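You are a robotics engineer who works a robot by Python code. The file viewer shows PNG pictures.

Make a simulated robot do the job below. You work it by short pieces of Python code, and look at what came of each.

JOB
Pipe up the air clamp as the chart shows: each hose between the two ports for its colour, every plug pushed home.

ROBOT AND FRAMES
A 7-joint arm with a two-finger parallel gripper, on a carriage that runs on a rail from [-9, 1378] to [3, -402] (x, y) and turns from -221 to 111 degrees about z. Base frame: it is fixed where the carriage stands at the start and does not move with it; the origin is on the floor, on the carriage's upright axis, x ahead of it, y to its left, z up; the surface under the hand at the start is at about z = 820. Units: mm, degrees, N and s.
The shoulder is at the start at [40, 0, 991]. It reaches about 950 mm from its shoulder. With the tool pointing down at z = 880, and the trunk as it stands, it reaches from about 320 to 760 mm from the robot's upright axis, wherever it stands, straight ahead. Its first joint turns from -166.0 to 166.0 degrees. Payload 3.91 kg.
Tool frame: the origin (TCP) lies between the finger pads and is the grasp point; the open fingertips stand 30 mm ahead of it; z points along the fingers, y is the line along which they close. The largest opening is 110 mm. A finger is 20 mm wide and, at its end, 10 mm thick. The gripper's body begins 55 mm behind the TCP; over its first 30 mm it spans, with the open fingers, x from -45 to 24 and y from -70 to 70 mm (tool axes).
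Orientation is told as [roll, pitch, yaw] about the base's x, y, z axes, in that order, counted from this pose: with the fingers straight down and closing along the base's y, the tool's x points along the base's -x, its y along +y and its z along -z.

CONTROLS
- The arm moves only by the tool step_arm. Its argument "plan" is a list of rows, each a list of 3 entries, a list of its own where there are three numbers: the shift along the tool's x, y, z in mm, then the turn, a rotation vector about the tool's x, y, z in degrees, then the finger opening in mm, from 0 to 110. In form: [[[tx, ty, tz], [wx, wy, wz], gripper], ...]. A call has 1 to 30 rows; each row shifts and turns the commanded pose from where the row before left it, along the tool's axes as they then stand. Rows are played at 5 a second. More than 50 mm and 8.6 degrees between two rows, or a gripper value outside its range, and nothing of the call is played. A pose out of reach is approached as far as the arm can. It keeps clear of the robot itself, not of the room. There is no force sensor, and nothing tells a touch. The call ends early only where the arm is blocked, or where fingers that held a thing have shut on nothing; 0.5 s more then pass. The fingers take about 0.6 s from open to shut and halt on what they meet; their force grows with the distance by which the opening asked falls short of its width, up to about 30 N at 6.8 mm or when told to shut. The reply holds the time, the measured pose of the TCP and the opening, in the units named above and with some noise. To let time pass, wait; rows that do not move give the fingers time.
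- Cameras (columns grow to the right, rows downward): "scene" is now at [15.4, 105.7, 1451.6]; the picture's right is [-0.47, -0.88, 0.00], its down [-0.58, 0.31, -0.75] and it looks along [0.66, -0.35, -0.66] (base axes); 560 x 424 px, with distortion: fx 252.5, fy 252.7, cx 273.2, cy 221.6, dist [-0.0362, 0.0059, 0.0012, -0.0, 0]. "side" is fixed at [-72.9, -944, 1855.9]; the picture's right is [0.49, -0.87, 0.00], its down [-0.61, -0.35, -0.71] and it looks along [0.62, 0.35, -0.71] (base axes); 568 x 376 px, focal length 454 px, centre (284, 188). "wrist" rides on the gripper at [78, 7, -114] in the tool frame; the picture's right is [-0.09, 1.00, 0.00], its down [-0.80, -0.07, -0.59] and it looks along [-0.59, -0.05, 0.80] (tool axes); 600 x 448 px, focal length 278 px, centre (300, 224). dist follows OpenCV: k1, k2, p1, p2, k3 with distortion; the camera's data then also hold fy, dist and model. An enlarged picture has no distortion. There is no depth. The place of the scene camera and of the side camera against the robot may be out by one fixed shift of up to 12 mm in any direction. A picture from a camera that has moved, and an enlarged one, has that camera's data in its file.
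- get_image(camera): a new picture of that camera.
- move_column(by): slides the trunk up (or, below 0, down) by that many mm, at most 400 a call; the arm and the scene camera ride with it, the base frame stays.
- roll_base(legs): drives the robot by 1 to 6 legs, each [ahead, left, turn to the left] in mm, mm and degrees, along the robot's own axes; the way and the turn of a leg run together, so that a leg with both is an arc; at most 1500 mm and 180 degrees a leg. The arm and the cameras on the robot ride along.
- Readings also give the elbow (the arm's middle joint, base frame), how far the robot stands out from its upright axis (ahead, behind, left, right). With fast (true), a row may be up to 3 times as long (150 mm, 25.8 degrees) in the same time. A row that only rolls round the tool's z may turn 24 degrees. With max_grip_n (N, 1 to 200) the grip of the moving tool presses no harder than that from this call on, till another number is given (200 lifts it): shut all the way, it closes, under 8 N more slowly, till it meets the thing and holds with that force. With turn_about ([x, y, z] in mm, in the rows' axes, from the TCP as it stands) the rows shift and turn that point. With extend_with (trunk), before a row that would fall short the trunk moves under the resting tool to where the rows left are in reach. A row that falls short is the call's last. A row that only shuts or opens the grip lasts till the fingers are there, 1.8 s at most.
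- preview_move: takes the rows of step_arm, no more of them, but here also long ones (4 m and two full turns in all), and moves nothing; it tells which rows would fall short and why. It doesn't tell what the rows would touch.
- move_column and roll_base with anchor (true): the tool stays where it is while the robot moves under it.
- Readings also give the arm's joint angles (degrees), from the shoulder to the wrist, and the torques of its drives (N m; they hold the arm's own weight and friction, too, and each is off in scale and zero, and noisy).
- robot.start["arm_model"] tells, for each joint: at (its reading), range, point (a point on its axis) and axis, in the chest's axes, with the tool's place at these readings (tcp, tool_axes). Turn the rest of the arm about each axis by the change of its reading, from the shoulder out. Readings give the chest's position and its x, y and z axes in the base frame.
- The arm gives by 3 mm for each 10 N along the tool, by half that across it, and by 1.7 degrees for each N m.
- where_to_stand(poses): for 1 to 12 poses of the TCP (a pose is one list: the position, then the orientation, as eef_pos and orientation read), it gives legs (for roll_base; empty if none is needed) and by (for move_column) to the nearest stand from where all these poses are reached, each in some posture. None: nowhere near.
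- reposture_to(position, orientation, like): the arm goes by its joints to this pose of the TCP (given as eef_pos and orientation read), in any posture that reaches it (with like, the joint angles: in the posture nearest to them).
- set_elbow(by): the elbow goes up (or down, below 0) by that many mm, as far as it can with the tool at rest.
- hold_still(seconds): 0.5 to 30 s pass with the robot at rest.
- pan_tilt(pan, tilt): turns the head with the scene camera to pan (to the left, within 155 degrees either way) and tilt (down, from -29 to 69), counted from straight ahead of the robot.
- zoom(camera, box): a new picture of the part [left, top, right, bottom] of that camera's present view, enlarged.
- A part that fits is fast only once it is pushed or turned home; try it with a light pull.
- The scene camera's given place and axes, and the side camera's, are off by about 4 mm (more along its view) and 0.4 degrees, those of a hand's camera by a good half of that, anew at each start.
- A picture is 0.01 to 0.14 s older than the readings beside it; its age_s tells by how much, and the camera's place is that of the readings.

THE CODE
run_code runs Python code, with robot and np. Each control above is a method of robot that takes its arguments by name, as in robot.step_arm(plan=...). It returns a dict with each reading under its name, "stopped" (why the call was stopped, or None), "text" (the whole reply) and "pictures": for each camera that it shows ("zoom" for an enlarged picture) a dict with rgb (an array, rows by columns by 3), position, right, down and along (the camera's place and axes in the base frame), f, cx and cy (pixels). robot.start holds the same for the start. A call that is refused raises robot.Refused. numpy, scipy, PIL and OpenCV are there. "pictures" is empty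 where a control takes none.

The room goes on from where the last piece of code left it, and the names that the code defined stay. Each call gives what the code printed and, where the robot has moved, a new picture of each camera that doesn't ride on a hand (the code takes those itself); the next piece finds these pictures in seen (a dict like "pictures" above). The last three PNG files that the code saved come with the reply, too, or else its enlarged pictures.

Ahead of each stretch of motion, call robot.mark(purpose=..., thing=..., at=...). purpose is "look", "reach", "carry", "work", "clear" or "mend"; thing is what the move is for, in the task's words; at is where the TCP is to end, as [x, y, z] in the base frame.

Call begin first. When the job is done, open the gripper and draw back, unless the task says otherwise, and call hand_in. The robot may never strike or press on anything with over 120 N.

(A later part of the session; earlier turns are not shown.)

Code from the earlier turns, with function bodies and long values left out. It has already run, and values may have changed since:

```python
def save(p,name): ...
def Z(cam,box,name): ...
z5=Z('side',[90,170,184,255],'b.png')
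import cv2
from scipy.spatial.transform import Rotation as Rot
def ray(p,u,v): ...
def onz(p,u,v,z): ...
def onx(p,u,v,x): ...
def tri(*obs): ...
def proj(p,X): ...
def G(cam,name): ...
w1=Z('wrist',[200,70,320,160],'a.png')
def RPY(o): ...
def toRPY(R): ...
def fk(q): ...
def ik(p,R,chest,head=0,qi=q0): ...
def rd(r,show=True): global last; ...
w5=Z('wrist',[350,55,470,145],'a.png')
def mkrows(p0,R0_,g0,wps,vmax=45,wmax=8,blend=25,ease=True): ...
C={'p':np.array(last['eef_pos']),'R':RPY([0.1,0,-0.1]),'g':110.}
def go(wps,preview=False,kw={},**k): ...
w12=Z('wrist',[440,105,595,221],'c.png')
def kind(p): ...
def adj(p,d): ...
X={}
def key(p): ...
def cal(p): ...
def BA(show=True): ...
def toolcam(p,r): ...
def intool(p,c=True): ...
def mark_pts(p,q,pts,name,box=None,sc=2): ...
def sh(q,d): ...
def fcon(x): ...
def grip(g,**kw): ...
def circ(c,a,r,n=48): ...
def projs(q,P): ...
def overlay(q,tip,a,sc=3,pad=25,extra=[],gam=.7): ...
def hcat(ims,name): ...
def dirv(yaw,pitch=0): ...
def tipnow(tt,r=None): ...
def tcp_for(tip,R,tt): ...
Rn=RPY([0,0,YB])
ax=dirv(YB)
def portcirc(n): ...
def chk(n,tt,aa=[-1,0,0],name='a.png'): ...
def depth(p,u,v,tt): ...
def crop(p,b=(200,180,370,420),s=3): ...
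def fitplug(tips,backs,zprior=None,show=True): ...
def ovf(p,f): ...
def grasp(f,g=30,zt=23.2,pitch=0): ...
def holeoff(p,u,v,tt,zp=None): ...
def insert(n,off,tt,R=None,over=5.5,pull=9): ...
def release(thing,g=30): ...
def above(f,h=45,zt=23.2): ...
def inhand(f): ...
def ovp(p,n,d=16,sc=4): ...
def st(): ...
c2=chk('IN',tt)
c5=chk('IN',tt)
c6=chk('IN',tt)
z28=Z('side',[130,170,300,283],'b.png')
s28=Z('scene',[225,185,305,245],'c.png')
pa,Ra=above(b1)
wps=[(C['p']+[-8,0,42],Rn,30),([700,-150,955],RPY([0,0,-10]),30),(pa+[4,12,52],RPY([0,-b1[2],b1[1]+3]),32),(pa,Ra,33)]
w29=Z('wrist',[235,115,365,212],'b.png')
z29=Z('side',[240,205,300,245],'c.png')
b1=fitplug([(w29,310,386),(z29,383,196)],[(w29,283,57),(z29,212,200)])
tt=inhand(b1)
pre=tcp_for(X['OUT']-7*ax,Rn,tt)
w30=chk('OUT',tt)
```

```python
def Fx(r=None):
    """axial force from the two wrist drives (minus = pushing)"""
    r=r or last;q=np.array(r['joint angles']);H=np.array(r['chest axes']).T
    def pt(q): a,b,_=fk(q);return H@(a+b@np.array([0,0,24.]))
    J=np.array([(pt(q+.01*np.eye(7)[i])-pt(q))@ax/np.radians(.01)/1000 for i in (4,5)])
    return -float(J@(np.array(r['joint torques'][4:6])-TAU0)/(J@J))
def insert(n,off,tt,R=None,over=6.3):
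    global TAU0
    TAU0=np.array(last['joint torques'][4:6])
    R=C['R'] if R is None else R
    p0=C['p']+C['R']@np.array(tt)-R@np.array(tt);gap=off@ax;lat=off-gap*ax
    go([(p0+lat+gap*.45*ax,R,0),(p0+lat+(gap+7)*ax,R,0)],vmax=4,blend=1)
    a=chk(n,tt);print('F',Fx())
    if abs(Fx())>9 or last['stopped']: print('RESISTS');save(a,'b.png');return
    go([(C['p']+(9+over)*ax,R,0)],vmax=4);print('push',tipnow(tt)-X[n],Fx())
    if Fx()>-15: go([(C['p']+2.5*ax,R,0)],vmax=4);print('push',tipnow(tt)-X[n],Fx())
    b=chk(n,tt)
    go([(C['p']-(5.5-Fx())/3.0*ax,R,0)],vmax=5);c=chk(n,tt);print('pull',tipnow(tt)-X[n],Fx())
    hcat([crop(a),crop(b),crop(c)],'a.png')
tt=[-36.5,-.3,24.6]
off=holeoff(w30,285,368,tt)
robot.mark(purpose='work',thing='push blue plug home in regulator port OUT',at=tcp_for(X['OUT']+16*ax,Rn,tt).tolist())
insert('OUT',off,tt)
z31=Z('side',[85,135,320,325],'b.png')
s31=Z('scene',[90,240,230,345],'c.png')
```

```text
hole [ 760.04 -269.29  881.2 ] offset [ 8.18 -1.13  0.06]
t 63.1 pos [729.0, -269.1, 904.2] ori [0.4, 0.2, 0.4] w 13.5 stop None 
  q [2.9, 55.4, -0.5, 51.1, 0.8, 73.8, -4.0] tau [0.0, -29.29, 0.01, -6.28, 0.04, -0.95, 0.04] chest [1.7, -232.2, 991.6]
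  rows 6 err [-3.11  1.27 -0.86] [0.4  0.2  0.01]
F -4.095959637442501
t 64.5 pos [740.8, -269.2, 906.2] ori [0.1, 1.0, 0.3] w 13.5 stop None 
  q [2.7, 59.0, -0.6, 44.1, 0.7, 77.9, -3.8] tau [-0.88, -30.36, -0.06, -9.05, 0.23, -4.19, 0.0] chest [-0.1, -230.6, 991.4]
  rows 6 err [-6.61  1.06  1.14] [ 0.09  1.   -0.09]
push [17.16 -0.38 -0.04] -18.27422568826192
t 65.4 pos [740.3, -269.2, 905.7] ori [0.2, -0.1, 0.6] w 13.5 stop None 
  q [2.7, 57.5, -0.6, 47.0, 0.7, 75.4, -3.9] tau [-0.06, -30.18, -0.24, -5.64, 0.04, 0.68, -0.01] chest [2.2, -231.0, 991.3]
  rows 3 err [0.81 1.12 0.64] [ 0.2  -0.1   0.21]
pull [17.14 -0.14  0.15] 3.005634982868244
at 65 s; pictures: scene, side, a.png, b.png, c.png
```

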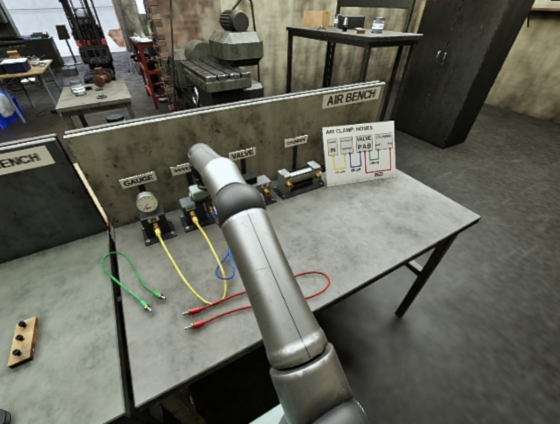

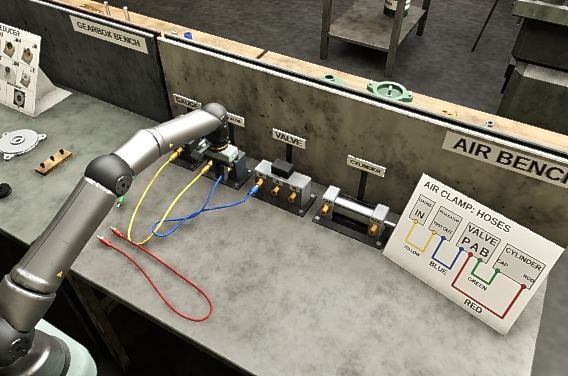

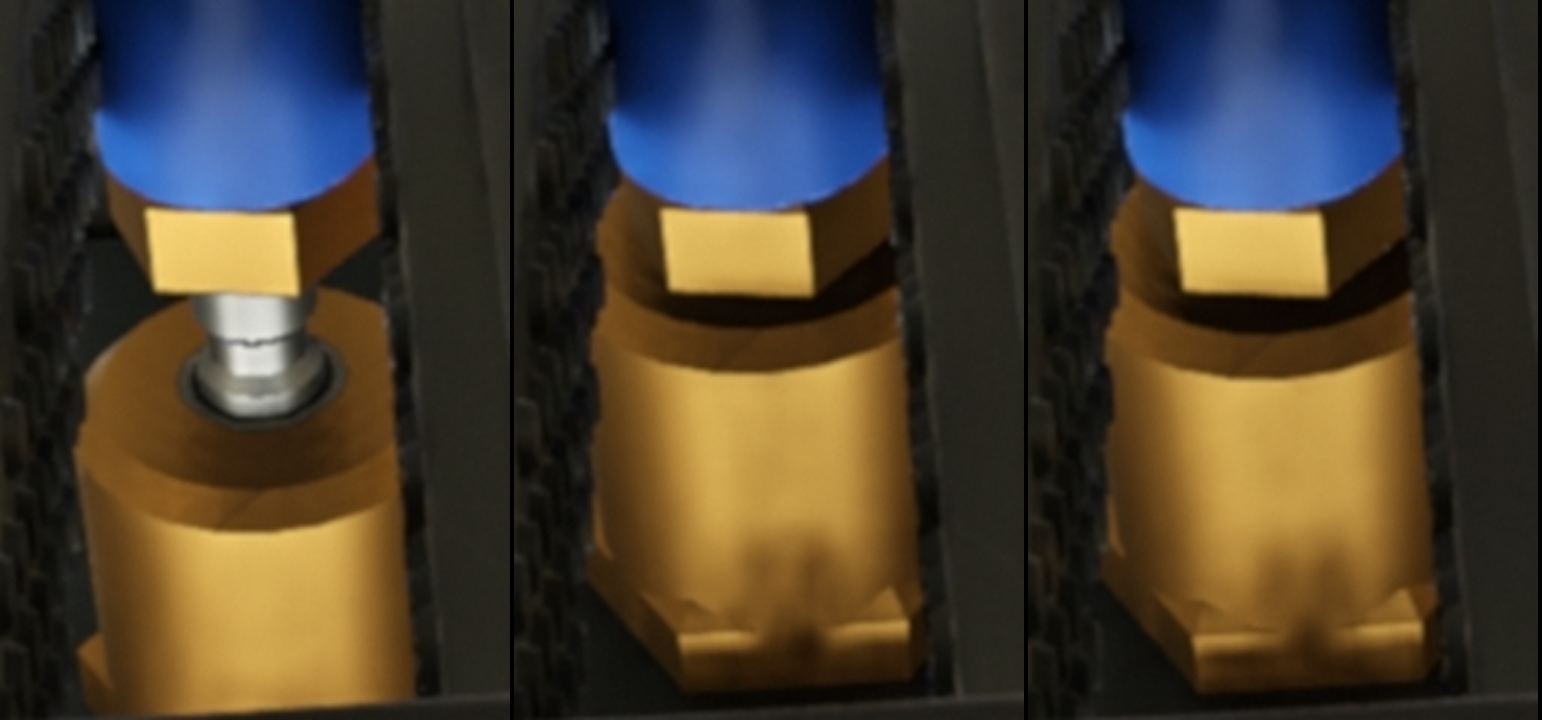

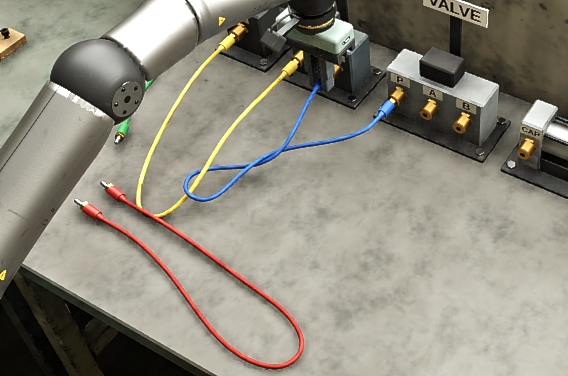

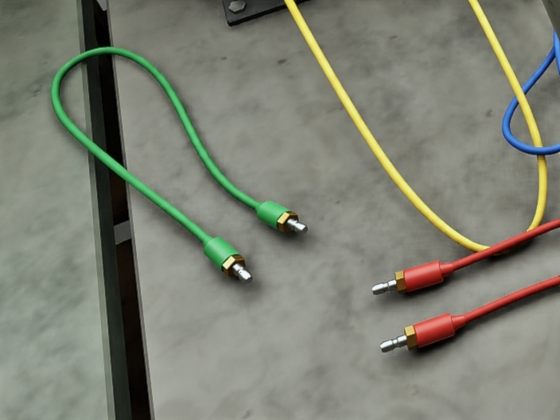

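```python
g1=fitplug([(z5,140,164),(w12,525,350),(w1,423,63),(s31,250,278)],[(w1,507,223),(w5,497,225),(z5,169,110),(s31,207,239)])
pa,Ra=above(g1)
wps=[(C['p']+[-8,0,48],Rn,30),(pa+[14,-16,50],RPY([0,-g1[2],g1[1]+10]),30),(pa,Ra,30)]
go(wps,blend=18,preview=True)
```

```text
tip [490.57  -1.66 831.92] yaw,pitch [-156.63    2.36] centre [521.75  11.82 830.52] res [-0.7  0.1 -0.4  0.3 -0.9  0.5 -0.8  0.8 -0.4  1.1  0.7 -1.7  0.3  0.6  0.7 -0.7 -0.6  0.2 -0.3  0.1 -0.3  0. ]
22 every row is in reach
at 65 s; pictures: scene, side
```

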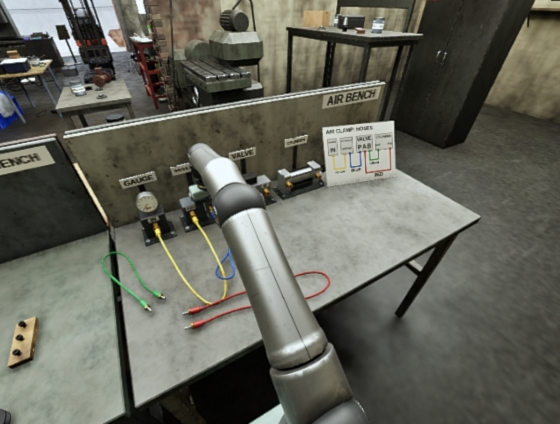

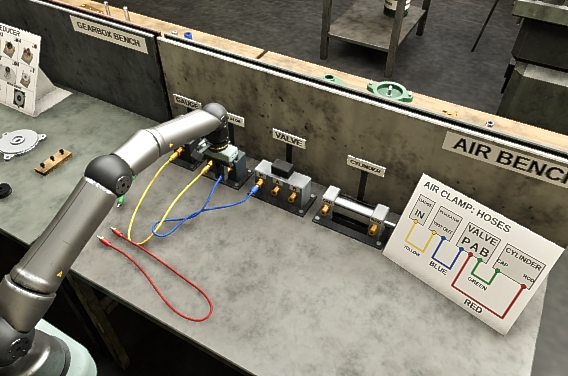

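```python
def release(thing,g=30,d=1.5):
    robot.mark(purpose='clear',thing=thing,at=(C['p']+[0,0,45]).tolist())
    go([(C['p']+d*ax,C['R'],g)],vmax=5,ease=False)
release('blue plug in port OUT')
robot.mark(purpose='reach',thing='green hose plug',at=(pa-[0,0,45]).tolist())
go(wps,blend=18,wmax=8.4)
wa=G('wrist','a.png')
w32=Z('wrist',[235,115,365,212],'b.png')
s32=Z('scene',[115,280,175,325],'c.png')
```

```text
t 66.2 pos [740.0, -269.1, 904.9] ori [0.2, -0.1, 0.6] w 30.5 stop None 
  q [2.7, 57.4, -0.6, 47.2, 0.7, 75.3, -3.9] tau [-0.86, -30.54, -0.01, -6.46, 0.12, 0.11, 0.0] chest [2.0, -231.0, 991.3]
  rows 1 err [-0.99  1.21 -0.16] [ 0.2  -0.1   0.21]
t 70.9 pos [520.8, 13.8, 898.8] ori [-0.1, -2.3, -156.9] w 30.5 stop None 
  q [-49.7, 36.3, -31.5, 94.2, 21.5, 58.1, 167.5] tau [-0.72, -21.83, -3.32, -5.25, 0.07, 0.16, -0.08] chest [1.9, -231.0, 991.3]
  rows 21 err [-1.83  1.6   0.1 ] [ 0.11 -0.01 -0.27]
at 71 s; pictures: scene, side, a.png, b.png, c.png
```

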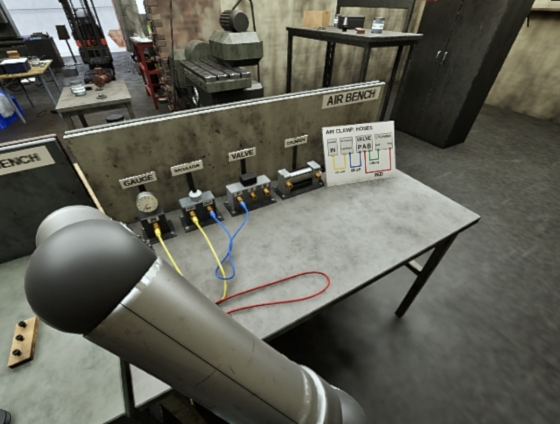

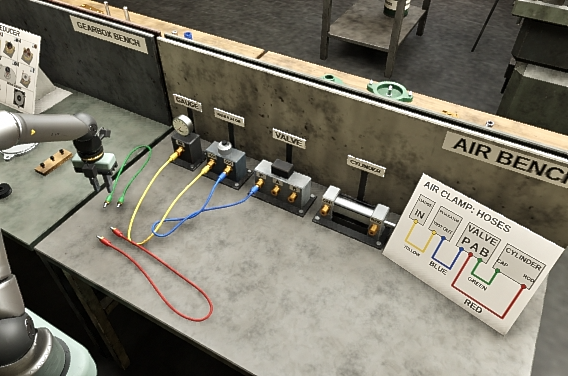

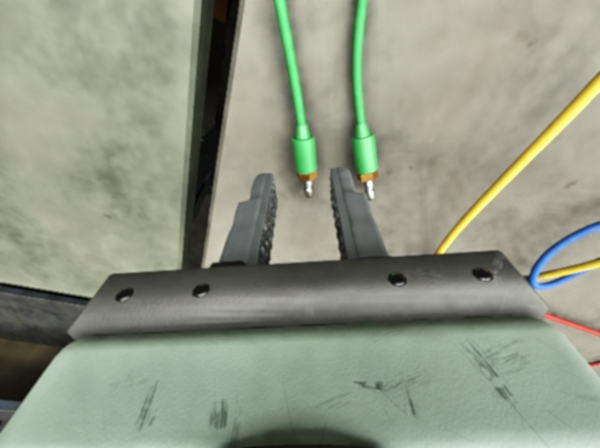

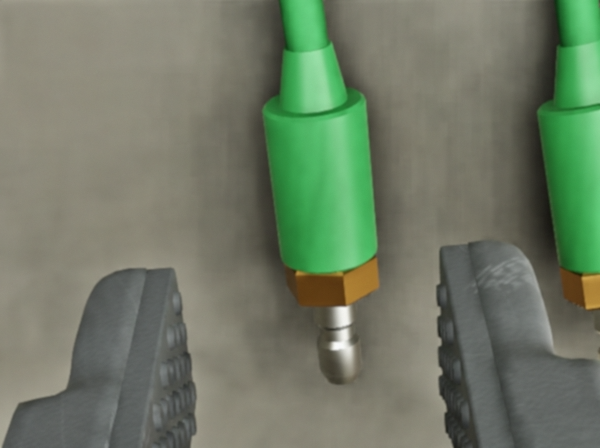

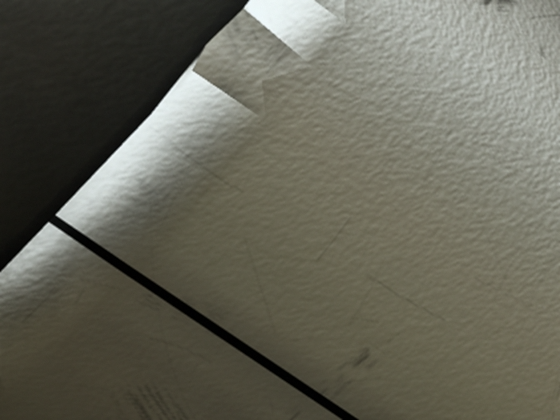

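```python
z32=Z('side',[85,180,145,220],'a.png')
g1=fitplug([(z5,140,164),(w32,340,376),(s31,250,278)],[(w32,307,45),(z5,169,110),(s31,207,239)])
hcat([ovf(w32,g1),ovf(z32,g1)],'b.png')
```

```text
tip [491.63  -0.74 831.68] yaw,pitch [-155.79    3.02] centre [522.59  13.18 829.89] res [-0.4 -0.6  0.3 -0.3 -0.6  0.3 -0.1  0.2 -0.1  0.4  0.4 -0.2 -0.2  0.6  0.2  0.1 -0.8 -0.1]
at 71 s; pictures: a.png, b.png
```

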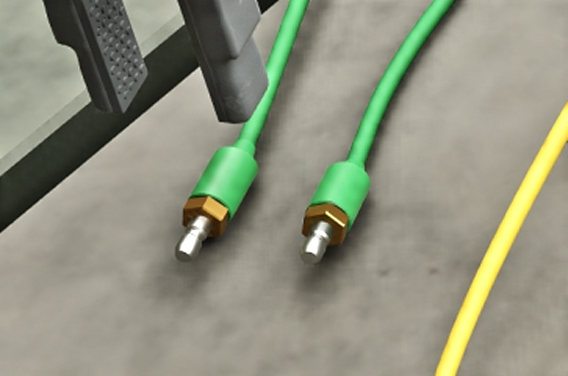

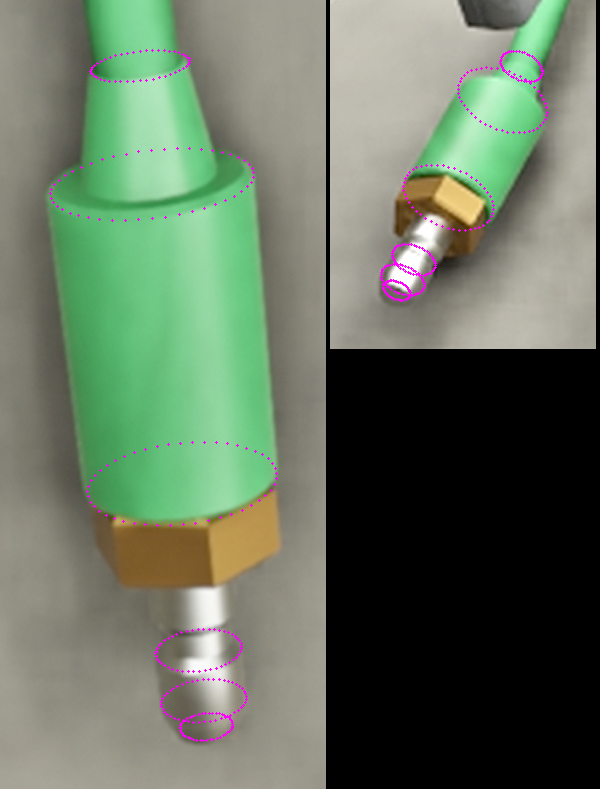

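```python
C['p']=C['p']+[-1.2,1.2,0]
grasp(g1,g=C['g'],pitch=g1[2])
tt=inhand(g1)
wg=chk('CAP',tt,name='b.png')
hcat([overlay(intool(wg),tt,[-1,0,0])],'b.png')
pre=tcp_for(X['CAP']-7*ax,Rn,tt)
robot.mark(purpose='carry',thing='green hose plug to cylinder port CAP',at=pre.tolist())
go([(C['p']+[0,0,90],RPY([0,-2,-152]),0),([505,-10,1250],RPY([0,0,-112]),0)],vmax=42,blend=25)
z33=Z('side',[20,20,260,250],'c.png')
wa=G('wrist','a.png')
```

```text
t 72.2 pos [523.0, 12.8, 853.1] ori [-0.1, -3.1, -155.7] w 30.5 stop None 
  q [-48.0, 40.6, -29.6, 95.2, 23.5, 53.7, 164.7] tau [-0.82, -23.27, -2.97, -5.0, 0.1, 0.18, 0.06] chest [2.0, -231.0, 991.3]
  rows 4 err [-0.71 -0.88  0.05] [0.06 0.12 0.08]
t 72.7 pos [523.0, 12.9, 853.1] ori [-0.1, -3.1, -155.7] w 13.7 stop None 
  q [-48.0, 40.6, -29.6, 95.2, 23.5, 53.7, 164.7] tau [-0.76, -23.22, -3.1, -4.73, 0.05, 0.13, -0.01] chest [2.0, -231.0, 991.3]
in hand [-33.    -0.44  23.24] [-1. -0.  0.]
t 75.4 pos [505.4, -11.1, 1251.0] ori [0.0, 0.1, -112.1] w 13.7 stop None 
  q [-41.6, 22.8, -27.4, 54.5, 10.8, 104.7, 130.7] tau [-0.57, -19.03, -1.47, -5.87, 0.16, -0.01, 0.0] chest [2.0, -231.0, 991.3]
  rows 11 err [ 0.4 -1.1  1. ] [ 0.09 -0.04 -0.1 ]
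at 75 s; pictures: scene, side, b.png, c.png, a.png
```

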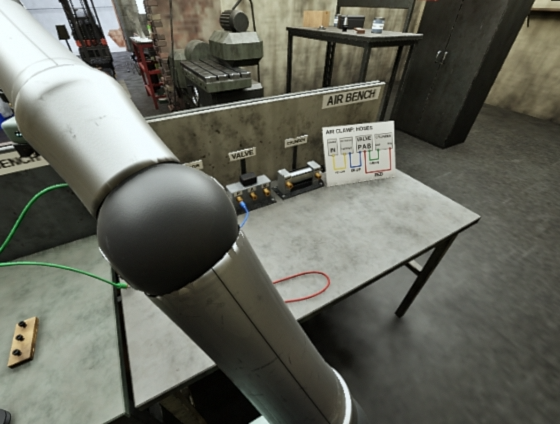

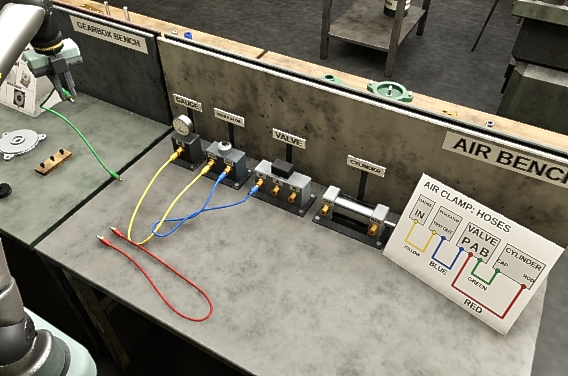

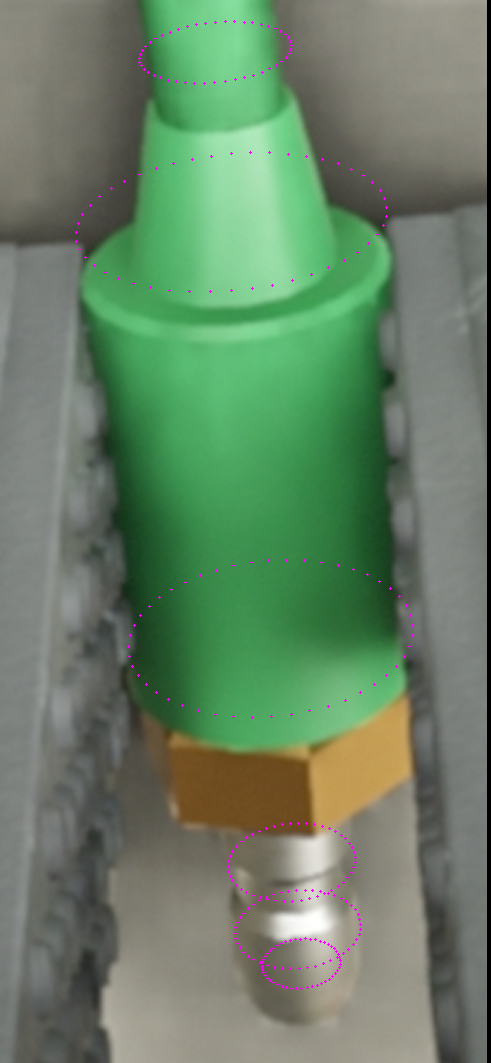

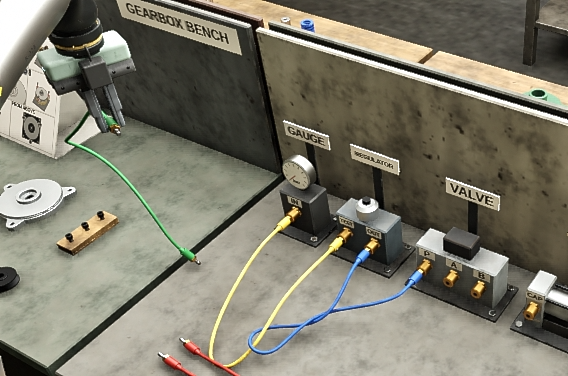

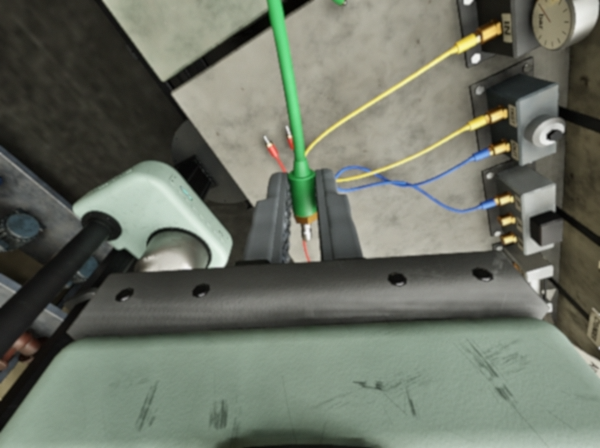

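```python
print(tri((cal(z33),198,263),(cal(wa),346,3)))
print(tri((cal(z33),186,253),(cal(seen['scene']),121,286)))
z34=Z('side',[90,155,150,195],'a.png');w34=Z('wrist',[300,0,400,75],'b.png');s34=Z('scene',[90,260,160,312],'c.png')
```

```text
(array([609.42,  44.41, 823.37]), array([1.57, 1.57]))
(array([598.99,  58.56, 852.1 ]), array([0.25, 0.25]))
at 76 s; pictures: a.png, b.png, c.png
```

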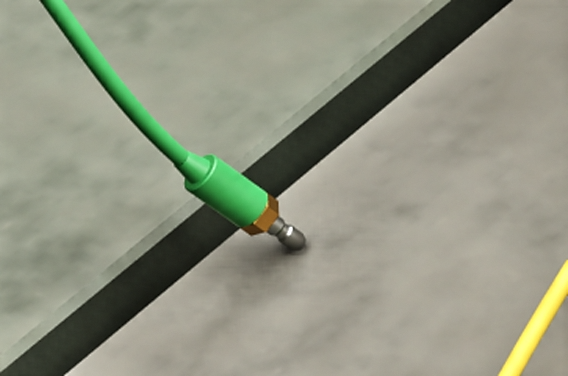

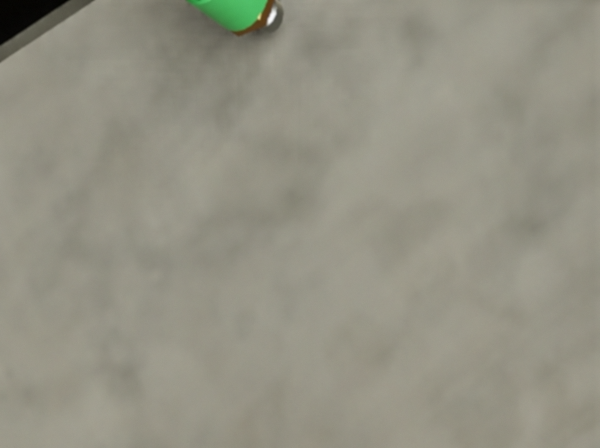

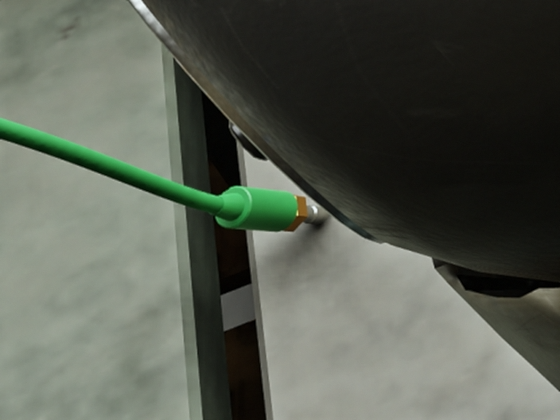

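```python
rd(robot.move_column(by=100))
z35=Z('side',[20,0,260,230],'a.png')
```

```text
t 77.5 pos [505.5, -11.4, 1350.4] ori [0.1, 0.1, -112.2] w 13.7 stop None 
  q [-42.5, 23.1, -29.0, 54.4, 11.4, 104.8, 130.4] tau [-0.16, -19.05, -1.84, -6.09, 0.22, 0.02, -0.03] chest [0.9, -232.1, 1090.3]
at 78 s; pictures: scene, side, a.png
```

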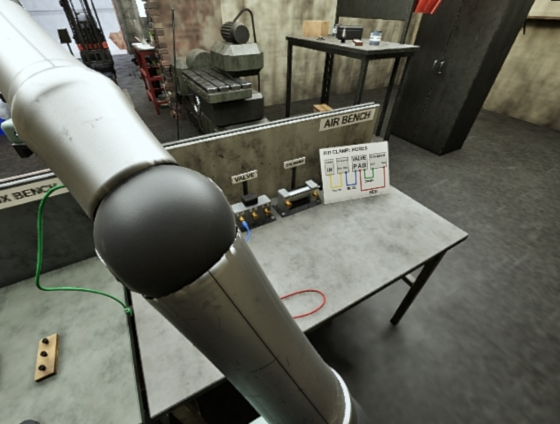

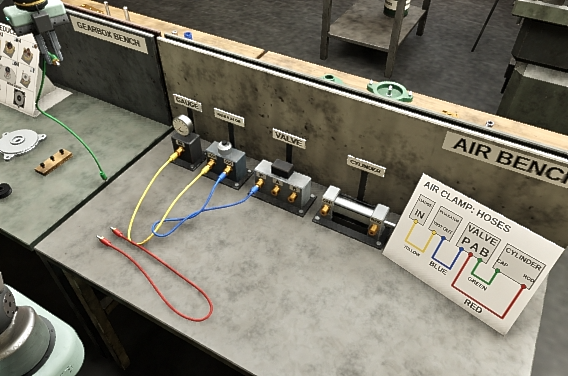

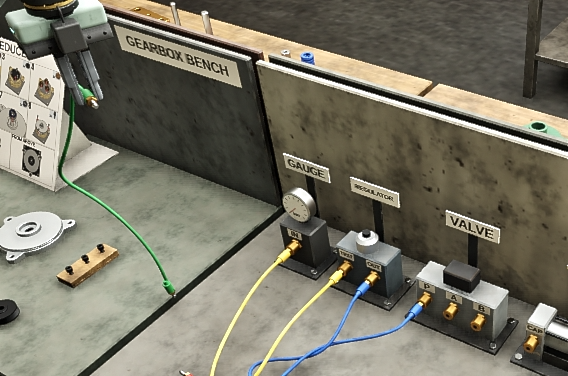

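```python
C['p']=C['p']+[0,0,100]
z36=Z('side',[75,155,135,195],'a.png');s36=Z('scene',[100,285,160,330],'b.png')
```

```text
at 79 s; pictures: a.png, b.png
```

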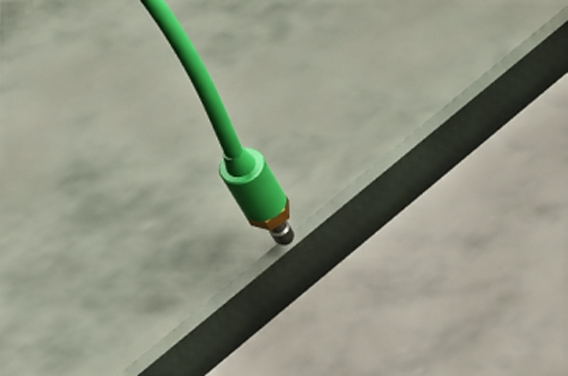

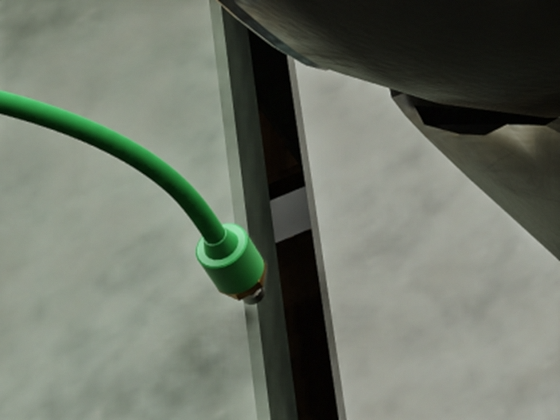

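```python
print(tri((cal(z36),286,241),(cal(s36),255,299)),tri((cal(z36),234,156),(cal(s36),216,237)))
print(tri((cal(z35),61,176),(cal(seen['scene']),37,285)))
```

```text
(array([582.68,  89.56, 825.32]), array([0.87, 0.87])) (array([572.  ,  83.23, 877.49]), array([1.05, 1.05]))
(array([ 510.84,  157.34, 1132.91]), array([1.76, 1.76]))
at 79 s; pictures: none, as the robot has not moved
```

```python
def lean(yaw,az,t): return Rot.from_rotvec(np.radians(t)*np.array([np.sin(np.radians(az)),-np.cos(np.radians(az)),0])).as_matrix()@RPY([0,0,yaw])
wps=[([488,-30,1405],lean(-108,22,5),0),([515,-360,1405],lean(-62,-14,5),0)]
print(wps[0][1][:,2])
for w in wps: print(ik(w[0],w[1],np.array(last['chest position']),qi=np.array(last['joint angles'])))
go(wps,vmax=34,blend=20,preview=True)
```

```text
[ 0.08  0.03 -1.  ]
(array([-41.8 ,  19.33, -29.08,  50.29,  10.39, 107.35, 126.07]), np.float64(0.00024169859655212797))
(array([ -2.89,  19.55, -30.32,  50.18,  11.25, 107.48,  40.33]), np.float64(0.0026996873269227346))
13 every row is in reach
at 79 s; pictures: scene, side
```

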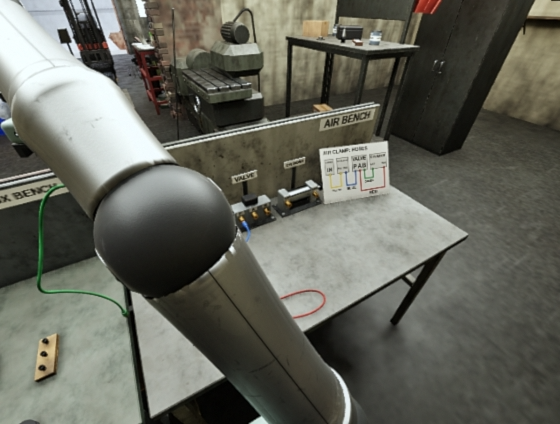

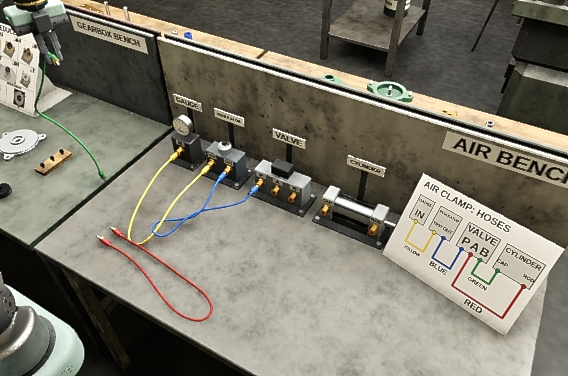

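```python
wps=[([492,-25,1412],lean(-108,22,5),0),([520,-360,1412],lean(-62,-14,5),0)]
go(wps,vmax=34,blend=20)
za=Z('side',[40,60,300,290],'a.png')
pb=np.array(last['eef_pos'])
rd(robot.roll_base(legs=[[1.1,-168,0]]))
C['p']=C['p']+np.array(last['eef_pos'])-pb
z37=Z('side',[90,100,330,330],'b.png')
wa=G('wrist','c.png')
```

```text
t 82.6 pos [522.1, -363.2, 1413.5] ori [3.5, -3.5, -62.2] w 13.7 stop None 
  q [-0.6, 22.0, -29.5, 45.0, 12.4, 110.3, 40.1] tau [-1.03, -18.92, -1.71, -5.39, 0.08, -0.06, 0.06] chest [0.8, -232.2, 1090.3]
  rows 14 err [ 2.1 -3.2  1.5] [-0.24  0.12 -0.1 ]
t 84.3 pos [522.1, -528.5, 1412.6] ori [3.6, -3.4, -62.3] w 13.7 stop None 
  q [-0.7, 22.0, -29.5, 45.0, 12.4, 110.2, 40.2] tau [-0.53, -18.22, -1.45, -5.32, 0.22, 0.07, 0.01] chest [2.9, -396.1, 1089.4]
at 84 s; pictures: scene, side, a.png, b.png, c.png
```

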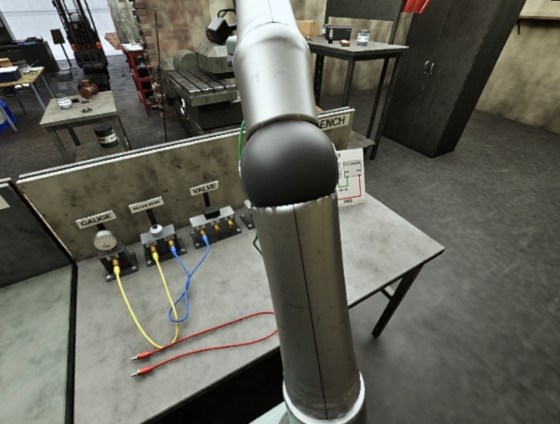

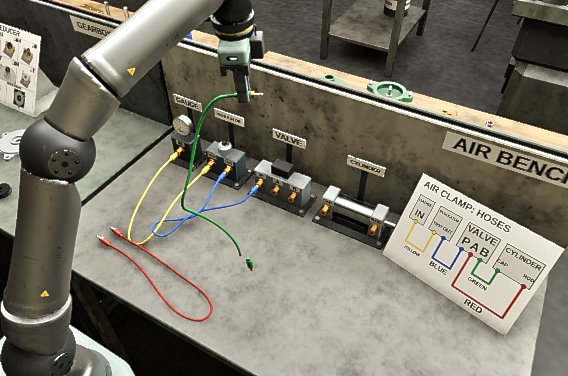

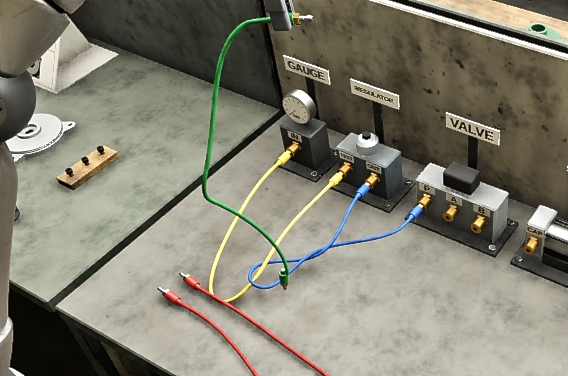

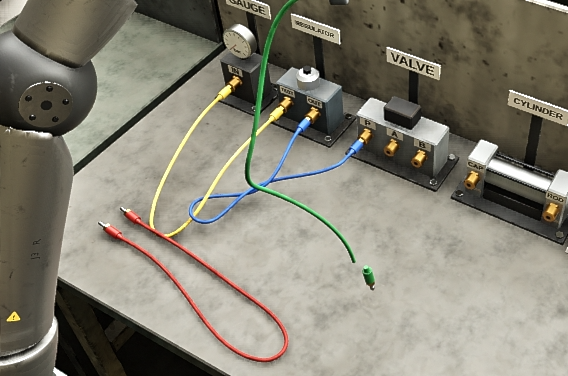

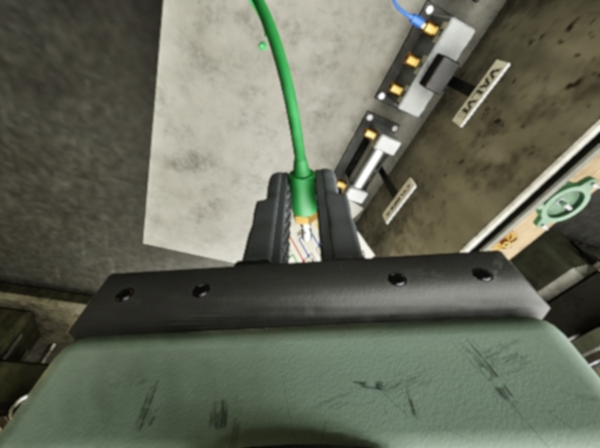

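```python
import time
za=Z('side',[205,230,295,290],'a.png');time.sleep(2.5)
zb=Z('side',[205,230,295,290],'b.png')
wb=Z('wrist',[200,0,330,97],'c.png')
zc=robot.zoom(camera='side',box=[215,75,275,115])['pictures']['zoom']
hcat([za['rgb'],zb['rgb']],'a.png');save(zc,'b.png')
print(za['age_s'],zb['age_s'])
```

```text
0.064 0.076
at 90 s; pictures: c.png, a.png, b.png
```

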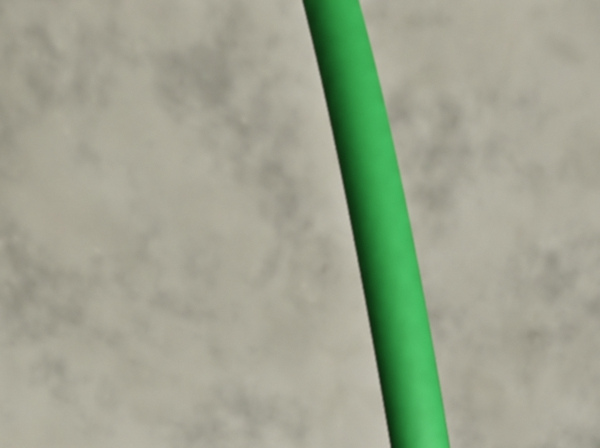

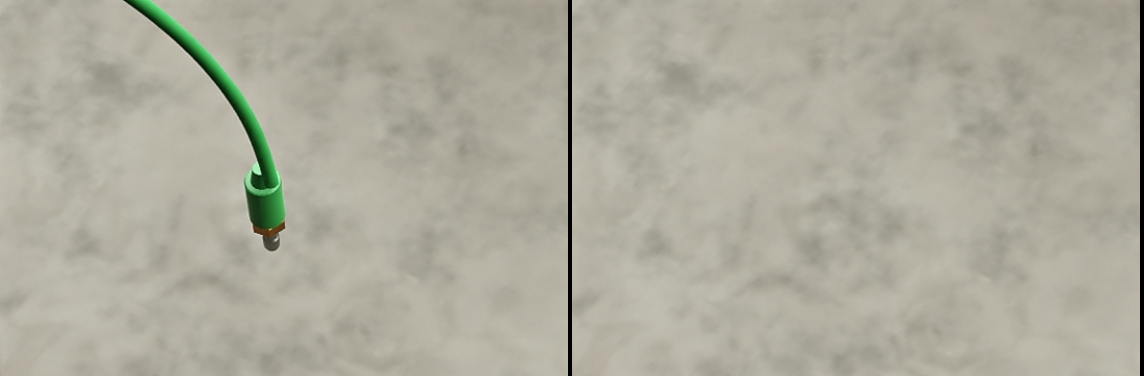

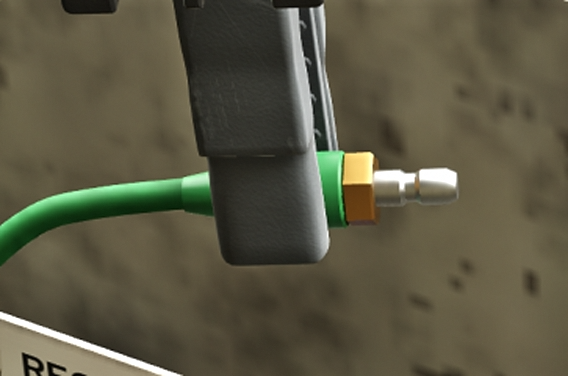

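```python
wg2=chk('CAP',tt);save(wg2,'b.png')
ims=[]
for i in range(6):
    p=robot.get_image(camera='side')['pictures']['side'];ims.append(p['rgb'][80:310,140:300]);time.sleep(.15)
hcat([cv2.resize(i,None,fx=1.6,fy=1.6) for i in ims],'a.png')
```

```text
at 94 s; pictures: b.png, a.png
```

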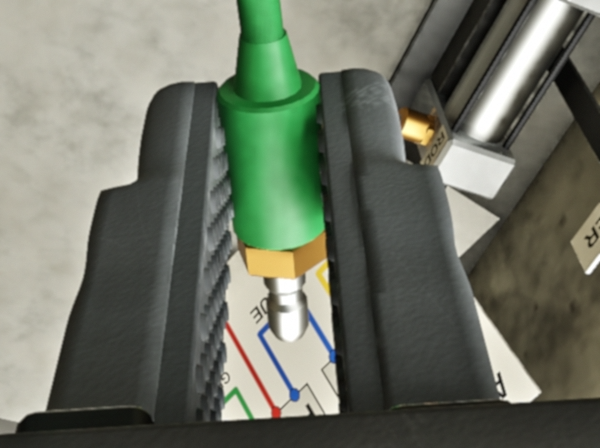

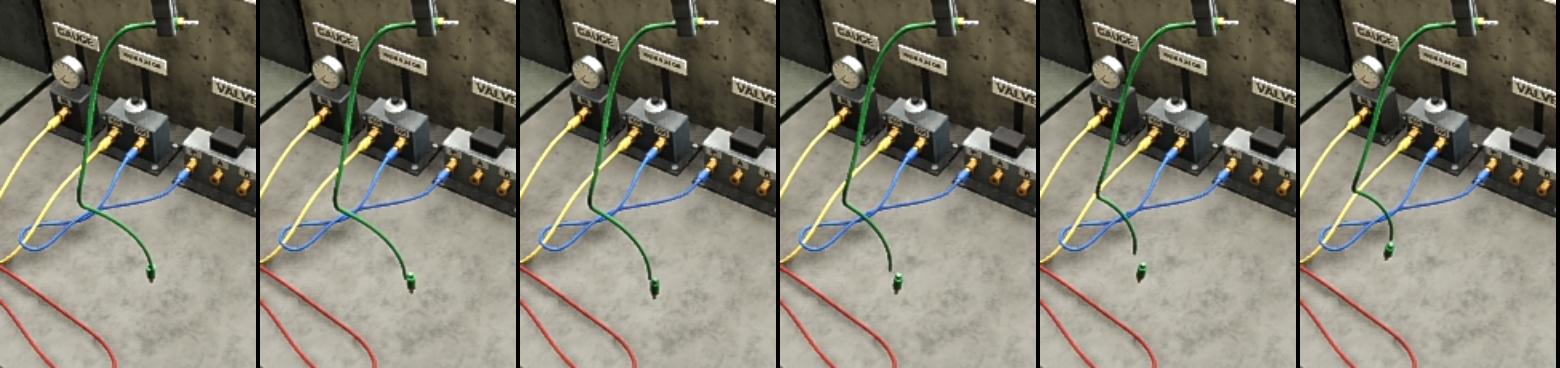

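```python
f=fitplug([(wg2,288,334),(zc,457,185)],[(wg2,263,34),(zc,184,194)]);t_=inhand(f)
print(onz(cal(seen['side']),218,250,885))
hcat([overlay(intool(wg2),t,a) for t,a in [([-35.3,.1,23.2],[-1,0,0]),([-36.3,.1,24.5],[-1,0,.03])]]+[ovf(zc,f)],'a.png')
tt=[-35.5,.1,23.5]
pre=tcp_for(X['CAP']-8*ax,Rn,tt)
wps=[([530,-550,1335],RPY([0,0,-58]),0),([570,-665,1130],RPY([0,0,-36]),0),([660,-635,965],RPY([0,0,-10]),0),(pre+[-20,-2,5],Rn,0),(pre,Rn,0)]
go(wps,vmax=32,blend=20,preview=True)
```

```text
tip [ 541.73 -561.08 1392.88] yaw,pitch [-62.88   3.94] centre [ 526.27 -530.9  1390.55] res [ 0.2  0.4  0.5  0.3 -0.3 -0.7  0.  -0.5  1.  -1.1  0.3  0.   0.   0. ]
in hand [-36.74   0.85  22.03] [-1.   -0.01 -0.01]
[ 500.77 -426.85  885.  ]
20 every row is in reach
at 97 s; pictures: scene, side, a.png
```

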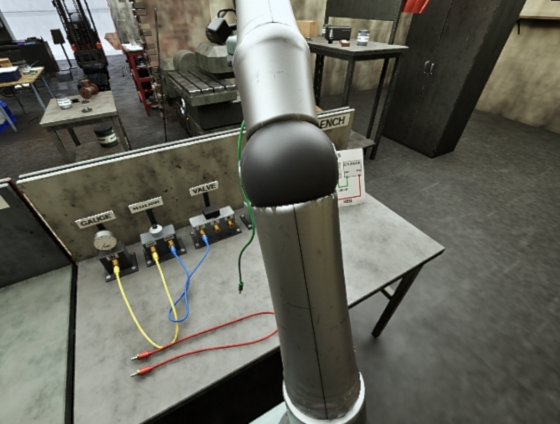

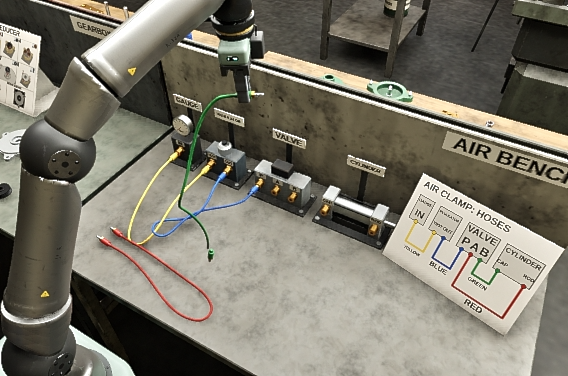

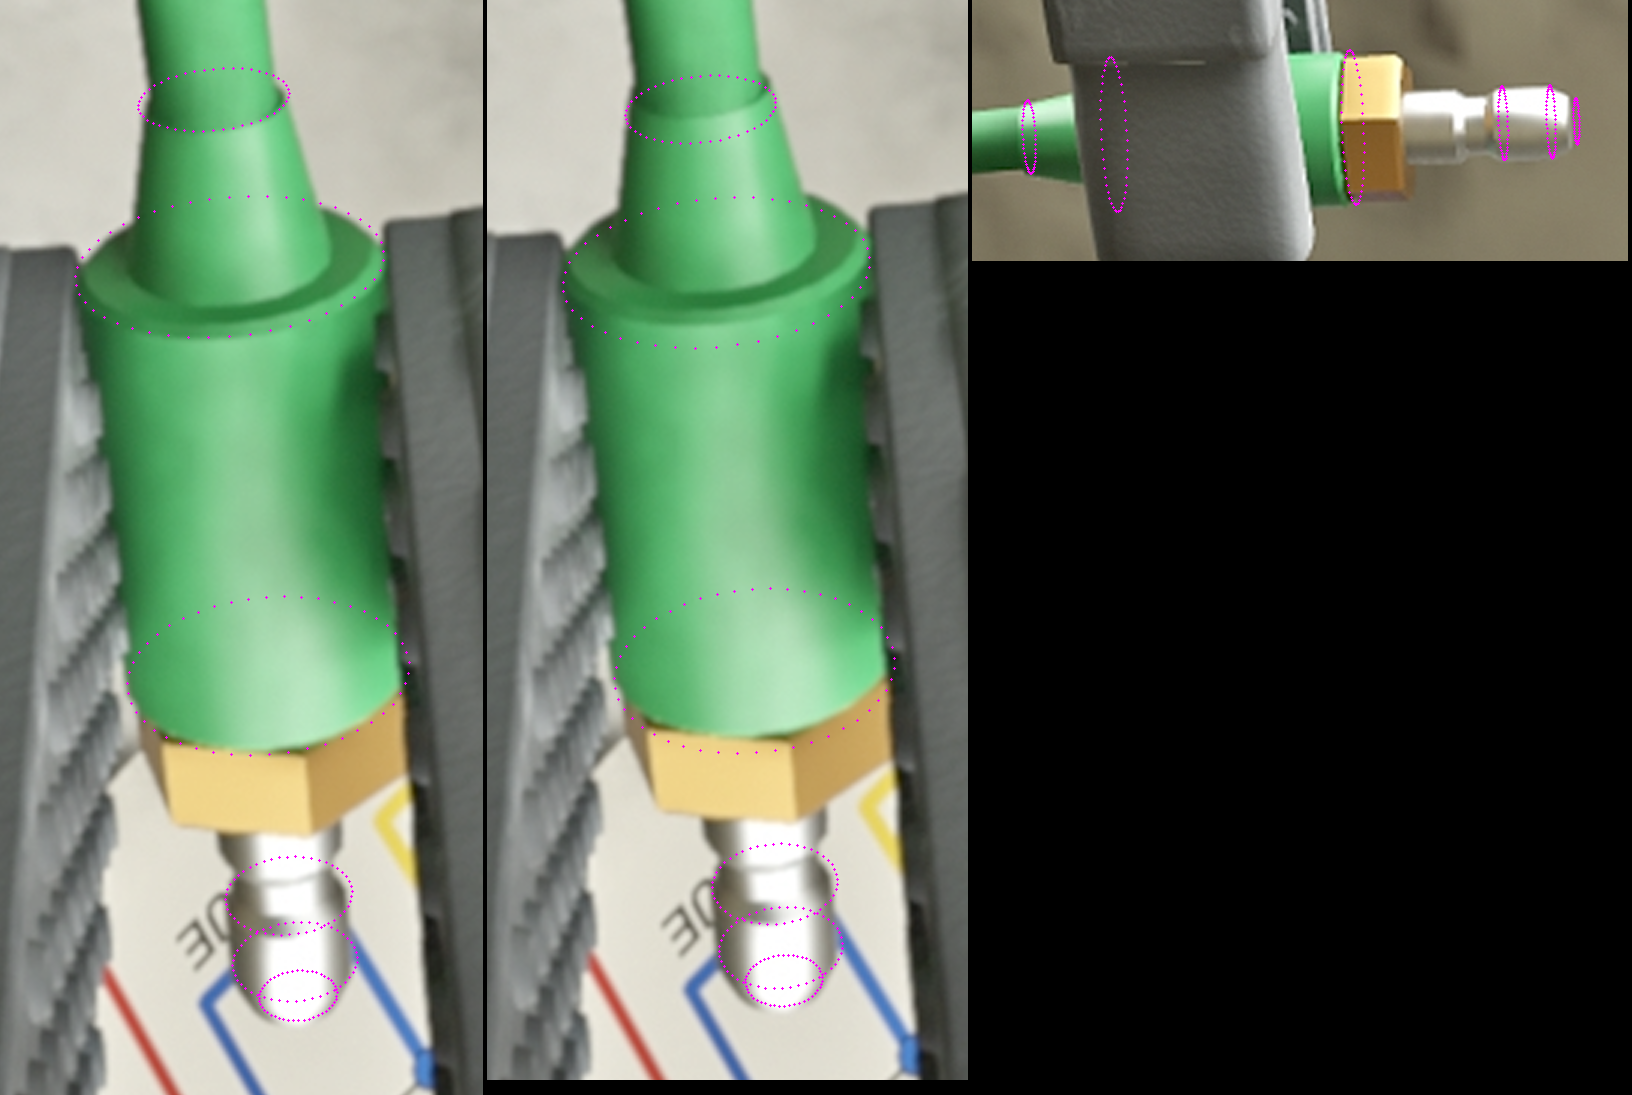

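```python
tt=[-35.3,.1,23.1];pre=tcp_for(X['CAP']-8*ax,Rn,tt)
C['p']=C['p']+[.8,-1.2,.8]
go([([530,-550,1335],RPY([0,0,-58]),0),([575,-665,1110],RPY([0,0,-35]),0)],vmax=26,blend=20)
z38=Z('side',[130,120,370,330],'a.png')
wa=G('wrist','b.png')
```

```text
t 103.7 pos [574.0, -668.8, 1111.2] ori [0.0, 0.0, -35.2] w 13.7 stop None 
  q [12.9, 35.4, -22.7, 73.2, 13.3, 74.1, -0.6] tau [-0.52, -24.48, -1.97, -6.06, 0.09, 0.13, -0.02] chest [2.9, -396.6, 1089.4]
  rows 15 err [-1.  -3.8  1.2] [ 0.   0.  -0.2]
at 104 s; pictures: scene, side, a.png, b.png
```

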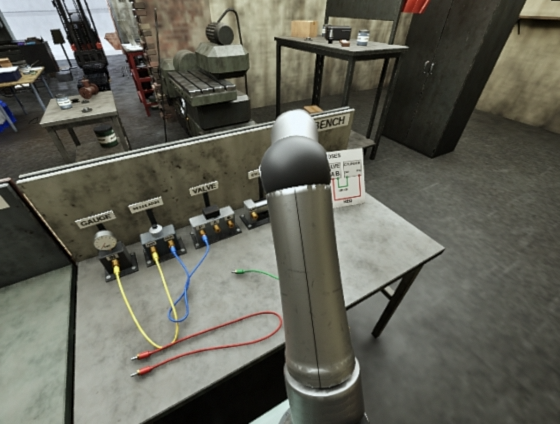

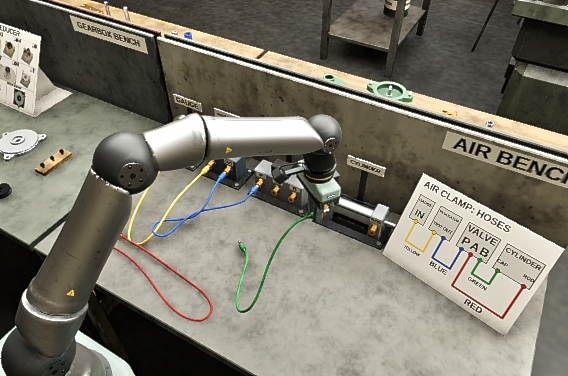

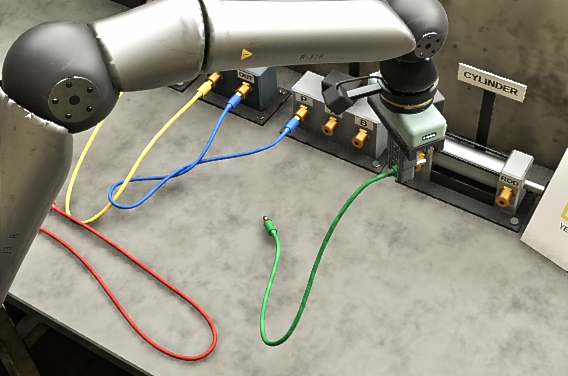

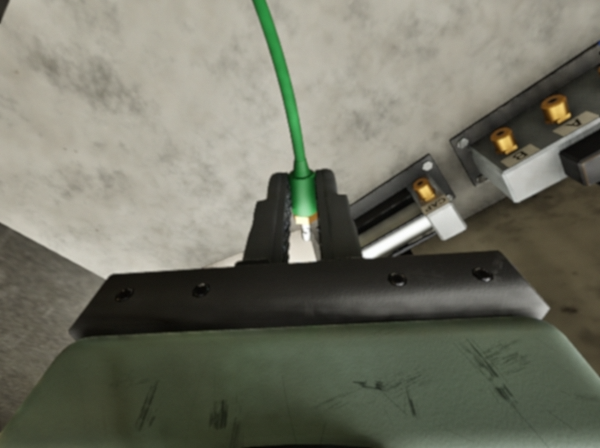

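```python
w38=Z('wrist',[400,80,590,222],'c.png')
C['p']=C['p']+[-.6,-2.6,.7]
go([([660,-635,965],RPY([0,0,-10]),0),(pre+[-20,-2,5],Rn,0),(pre,Rn,0)],vmax=32,blend=18)
print(tipnow(tt)-X['CAP'])
w39=chk('CAP',tt);save(w39,'b.png')
z39=Z('side',[190,170,370,310],'c.png')
```

```text
t 106.6 pos [720.2, -613.9, 906.1] ori [-0.2, 0.1, -0.2] w 13.7 stop None 
  q [13.2, 66.8, -11.1, 45.3, 10.6, 68.9, -21.6] tau [0.09, -32.1, -1.12, -6.31, 0.07, 0.2, -0.06] chest [2.8, -396.5, 1089.4]
  rows 10 err [ 1.48 -2.59  2.  ] [-0.2   0.1  -0.59]
[-6.56 -3.09  1.94]
at 107 s; pictures: scene, side, a.png, b.png, c.png
```

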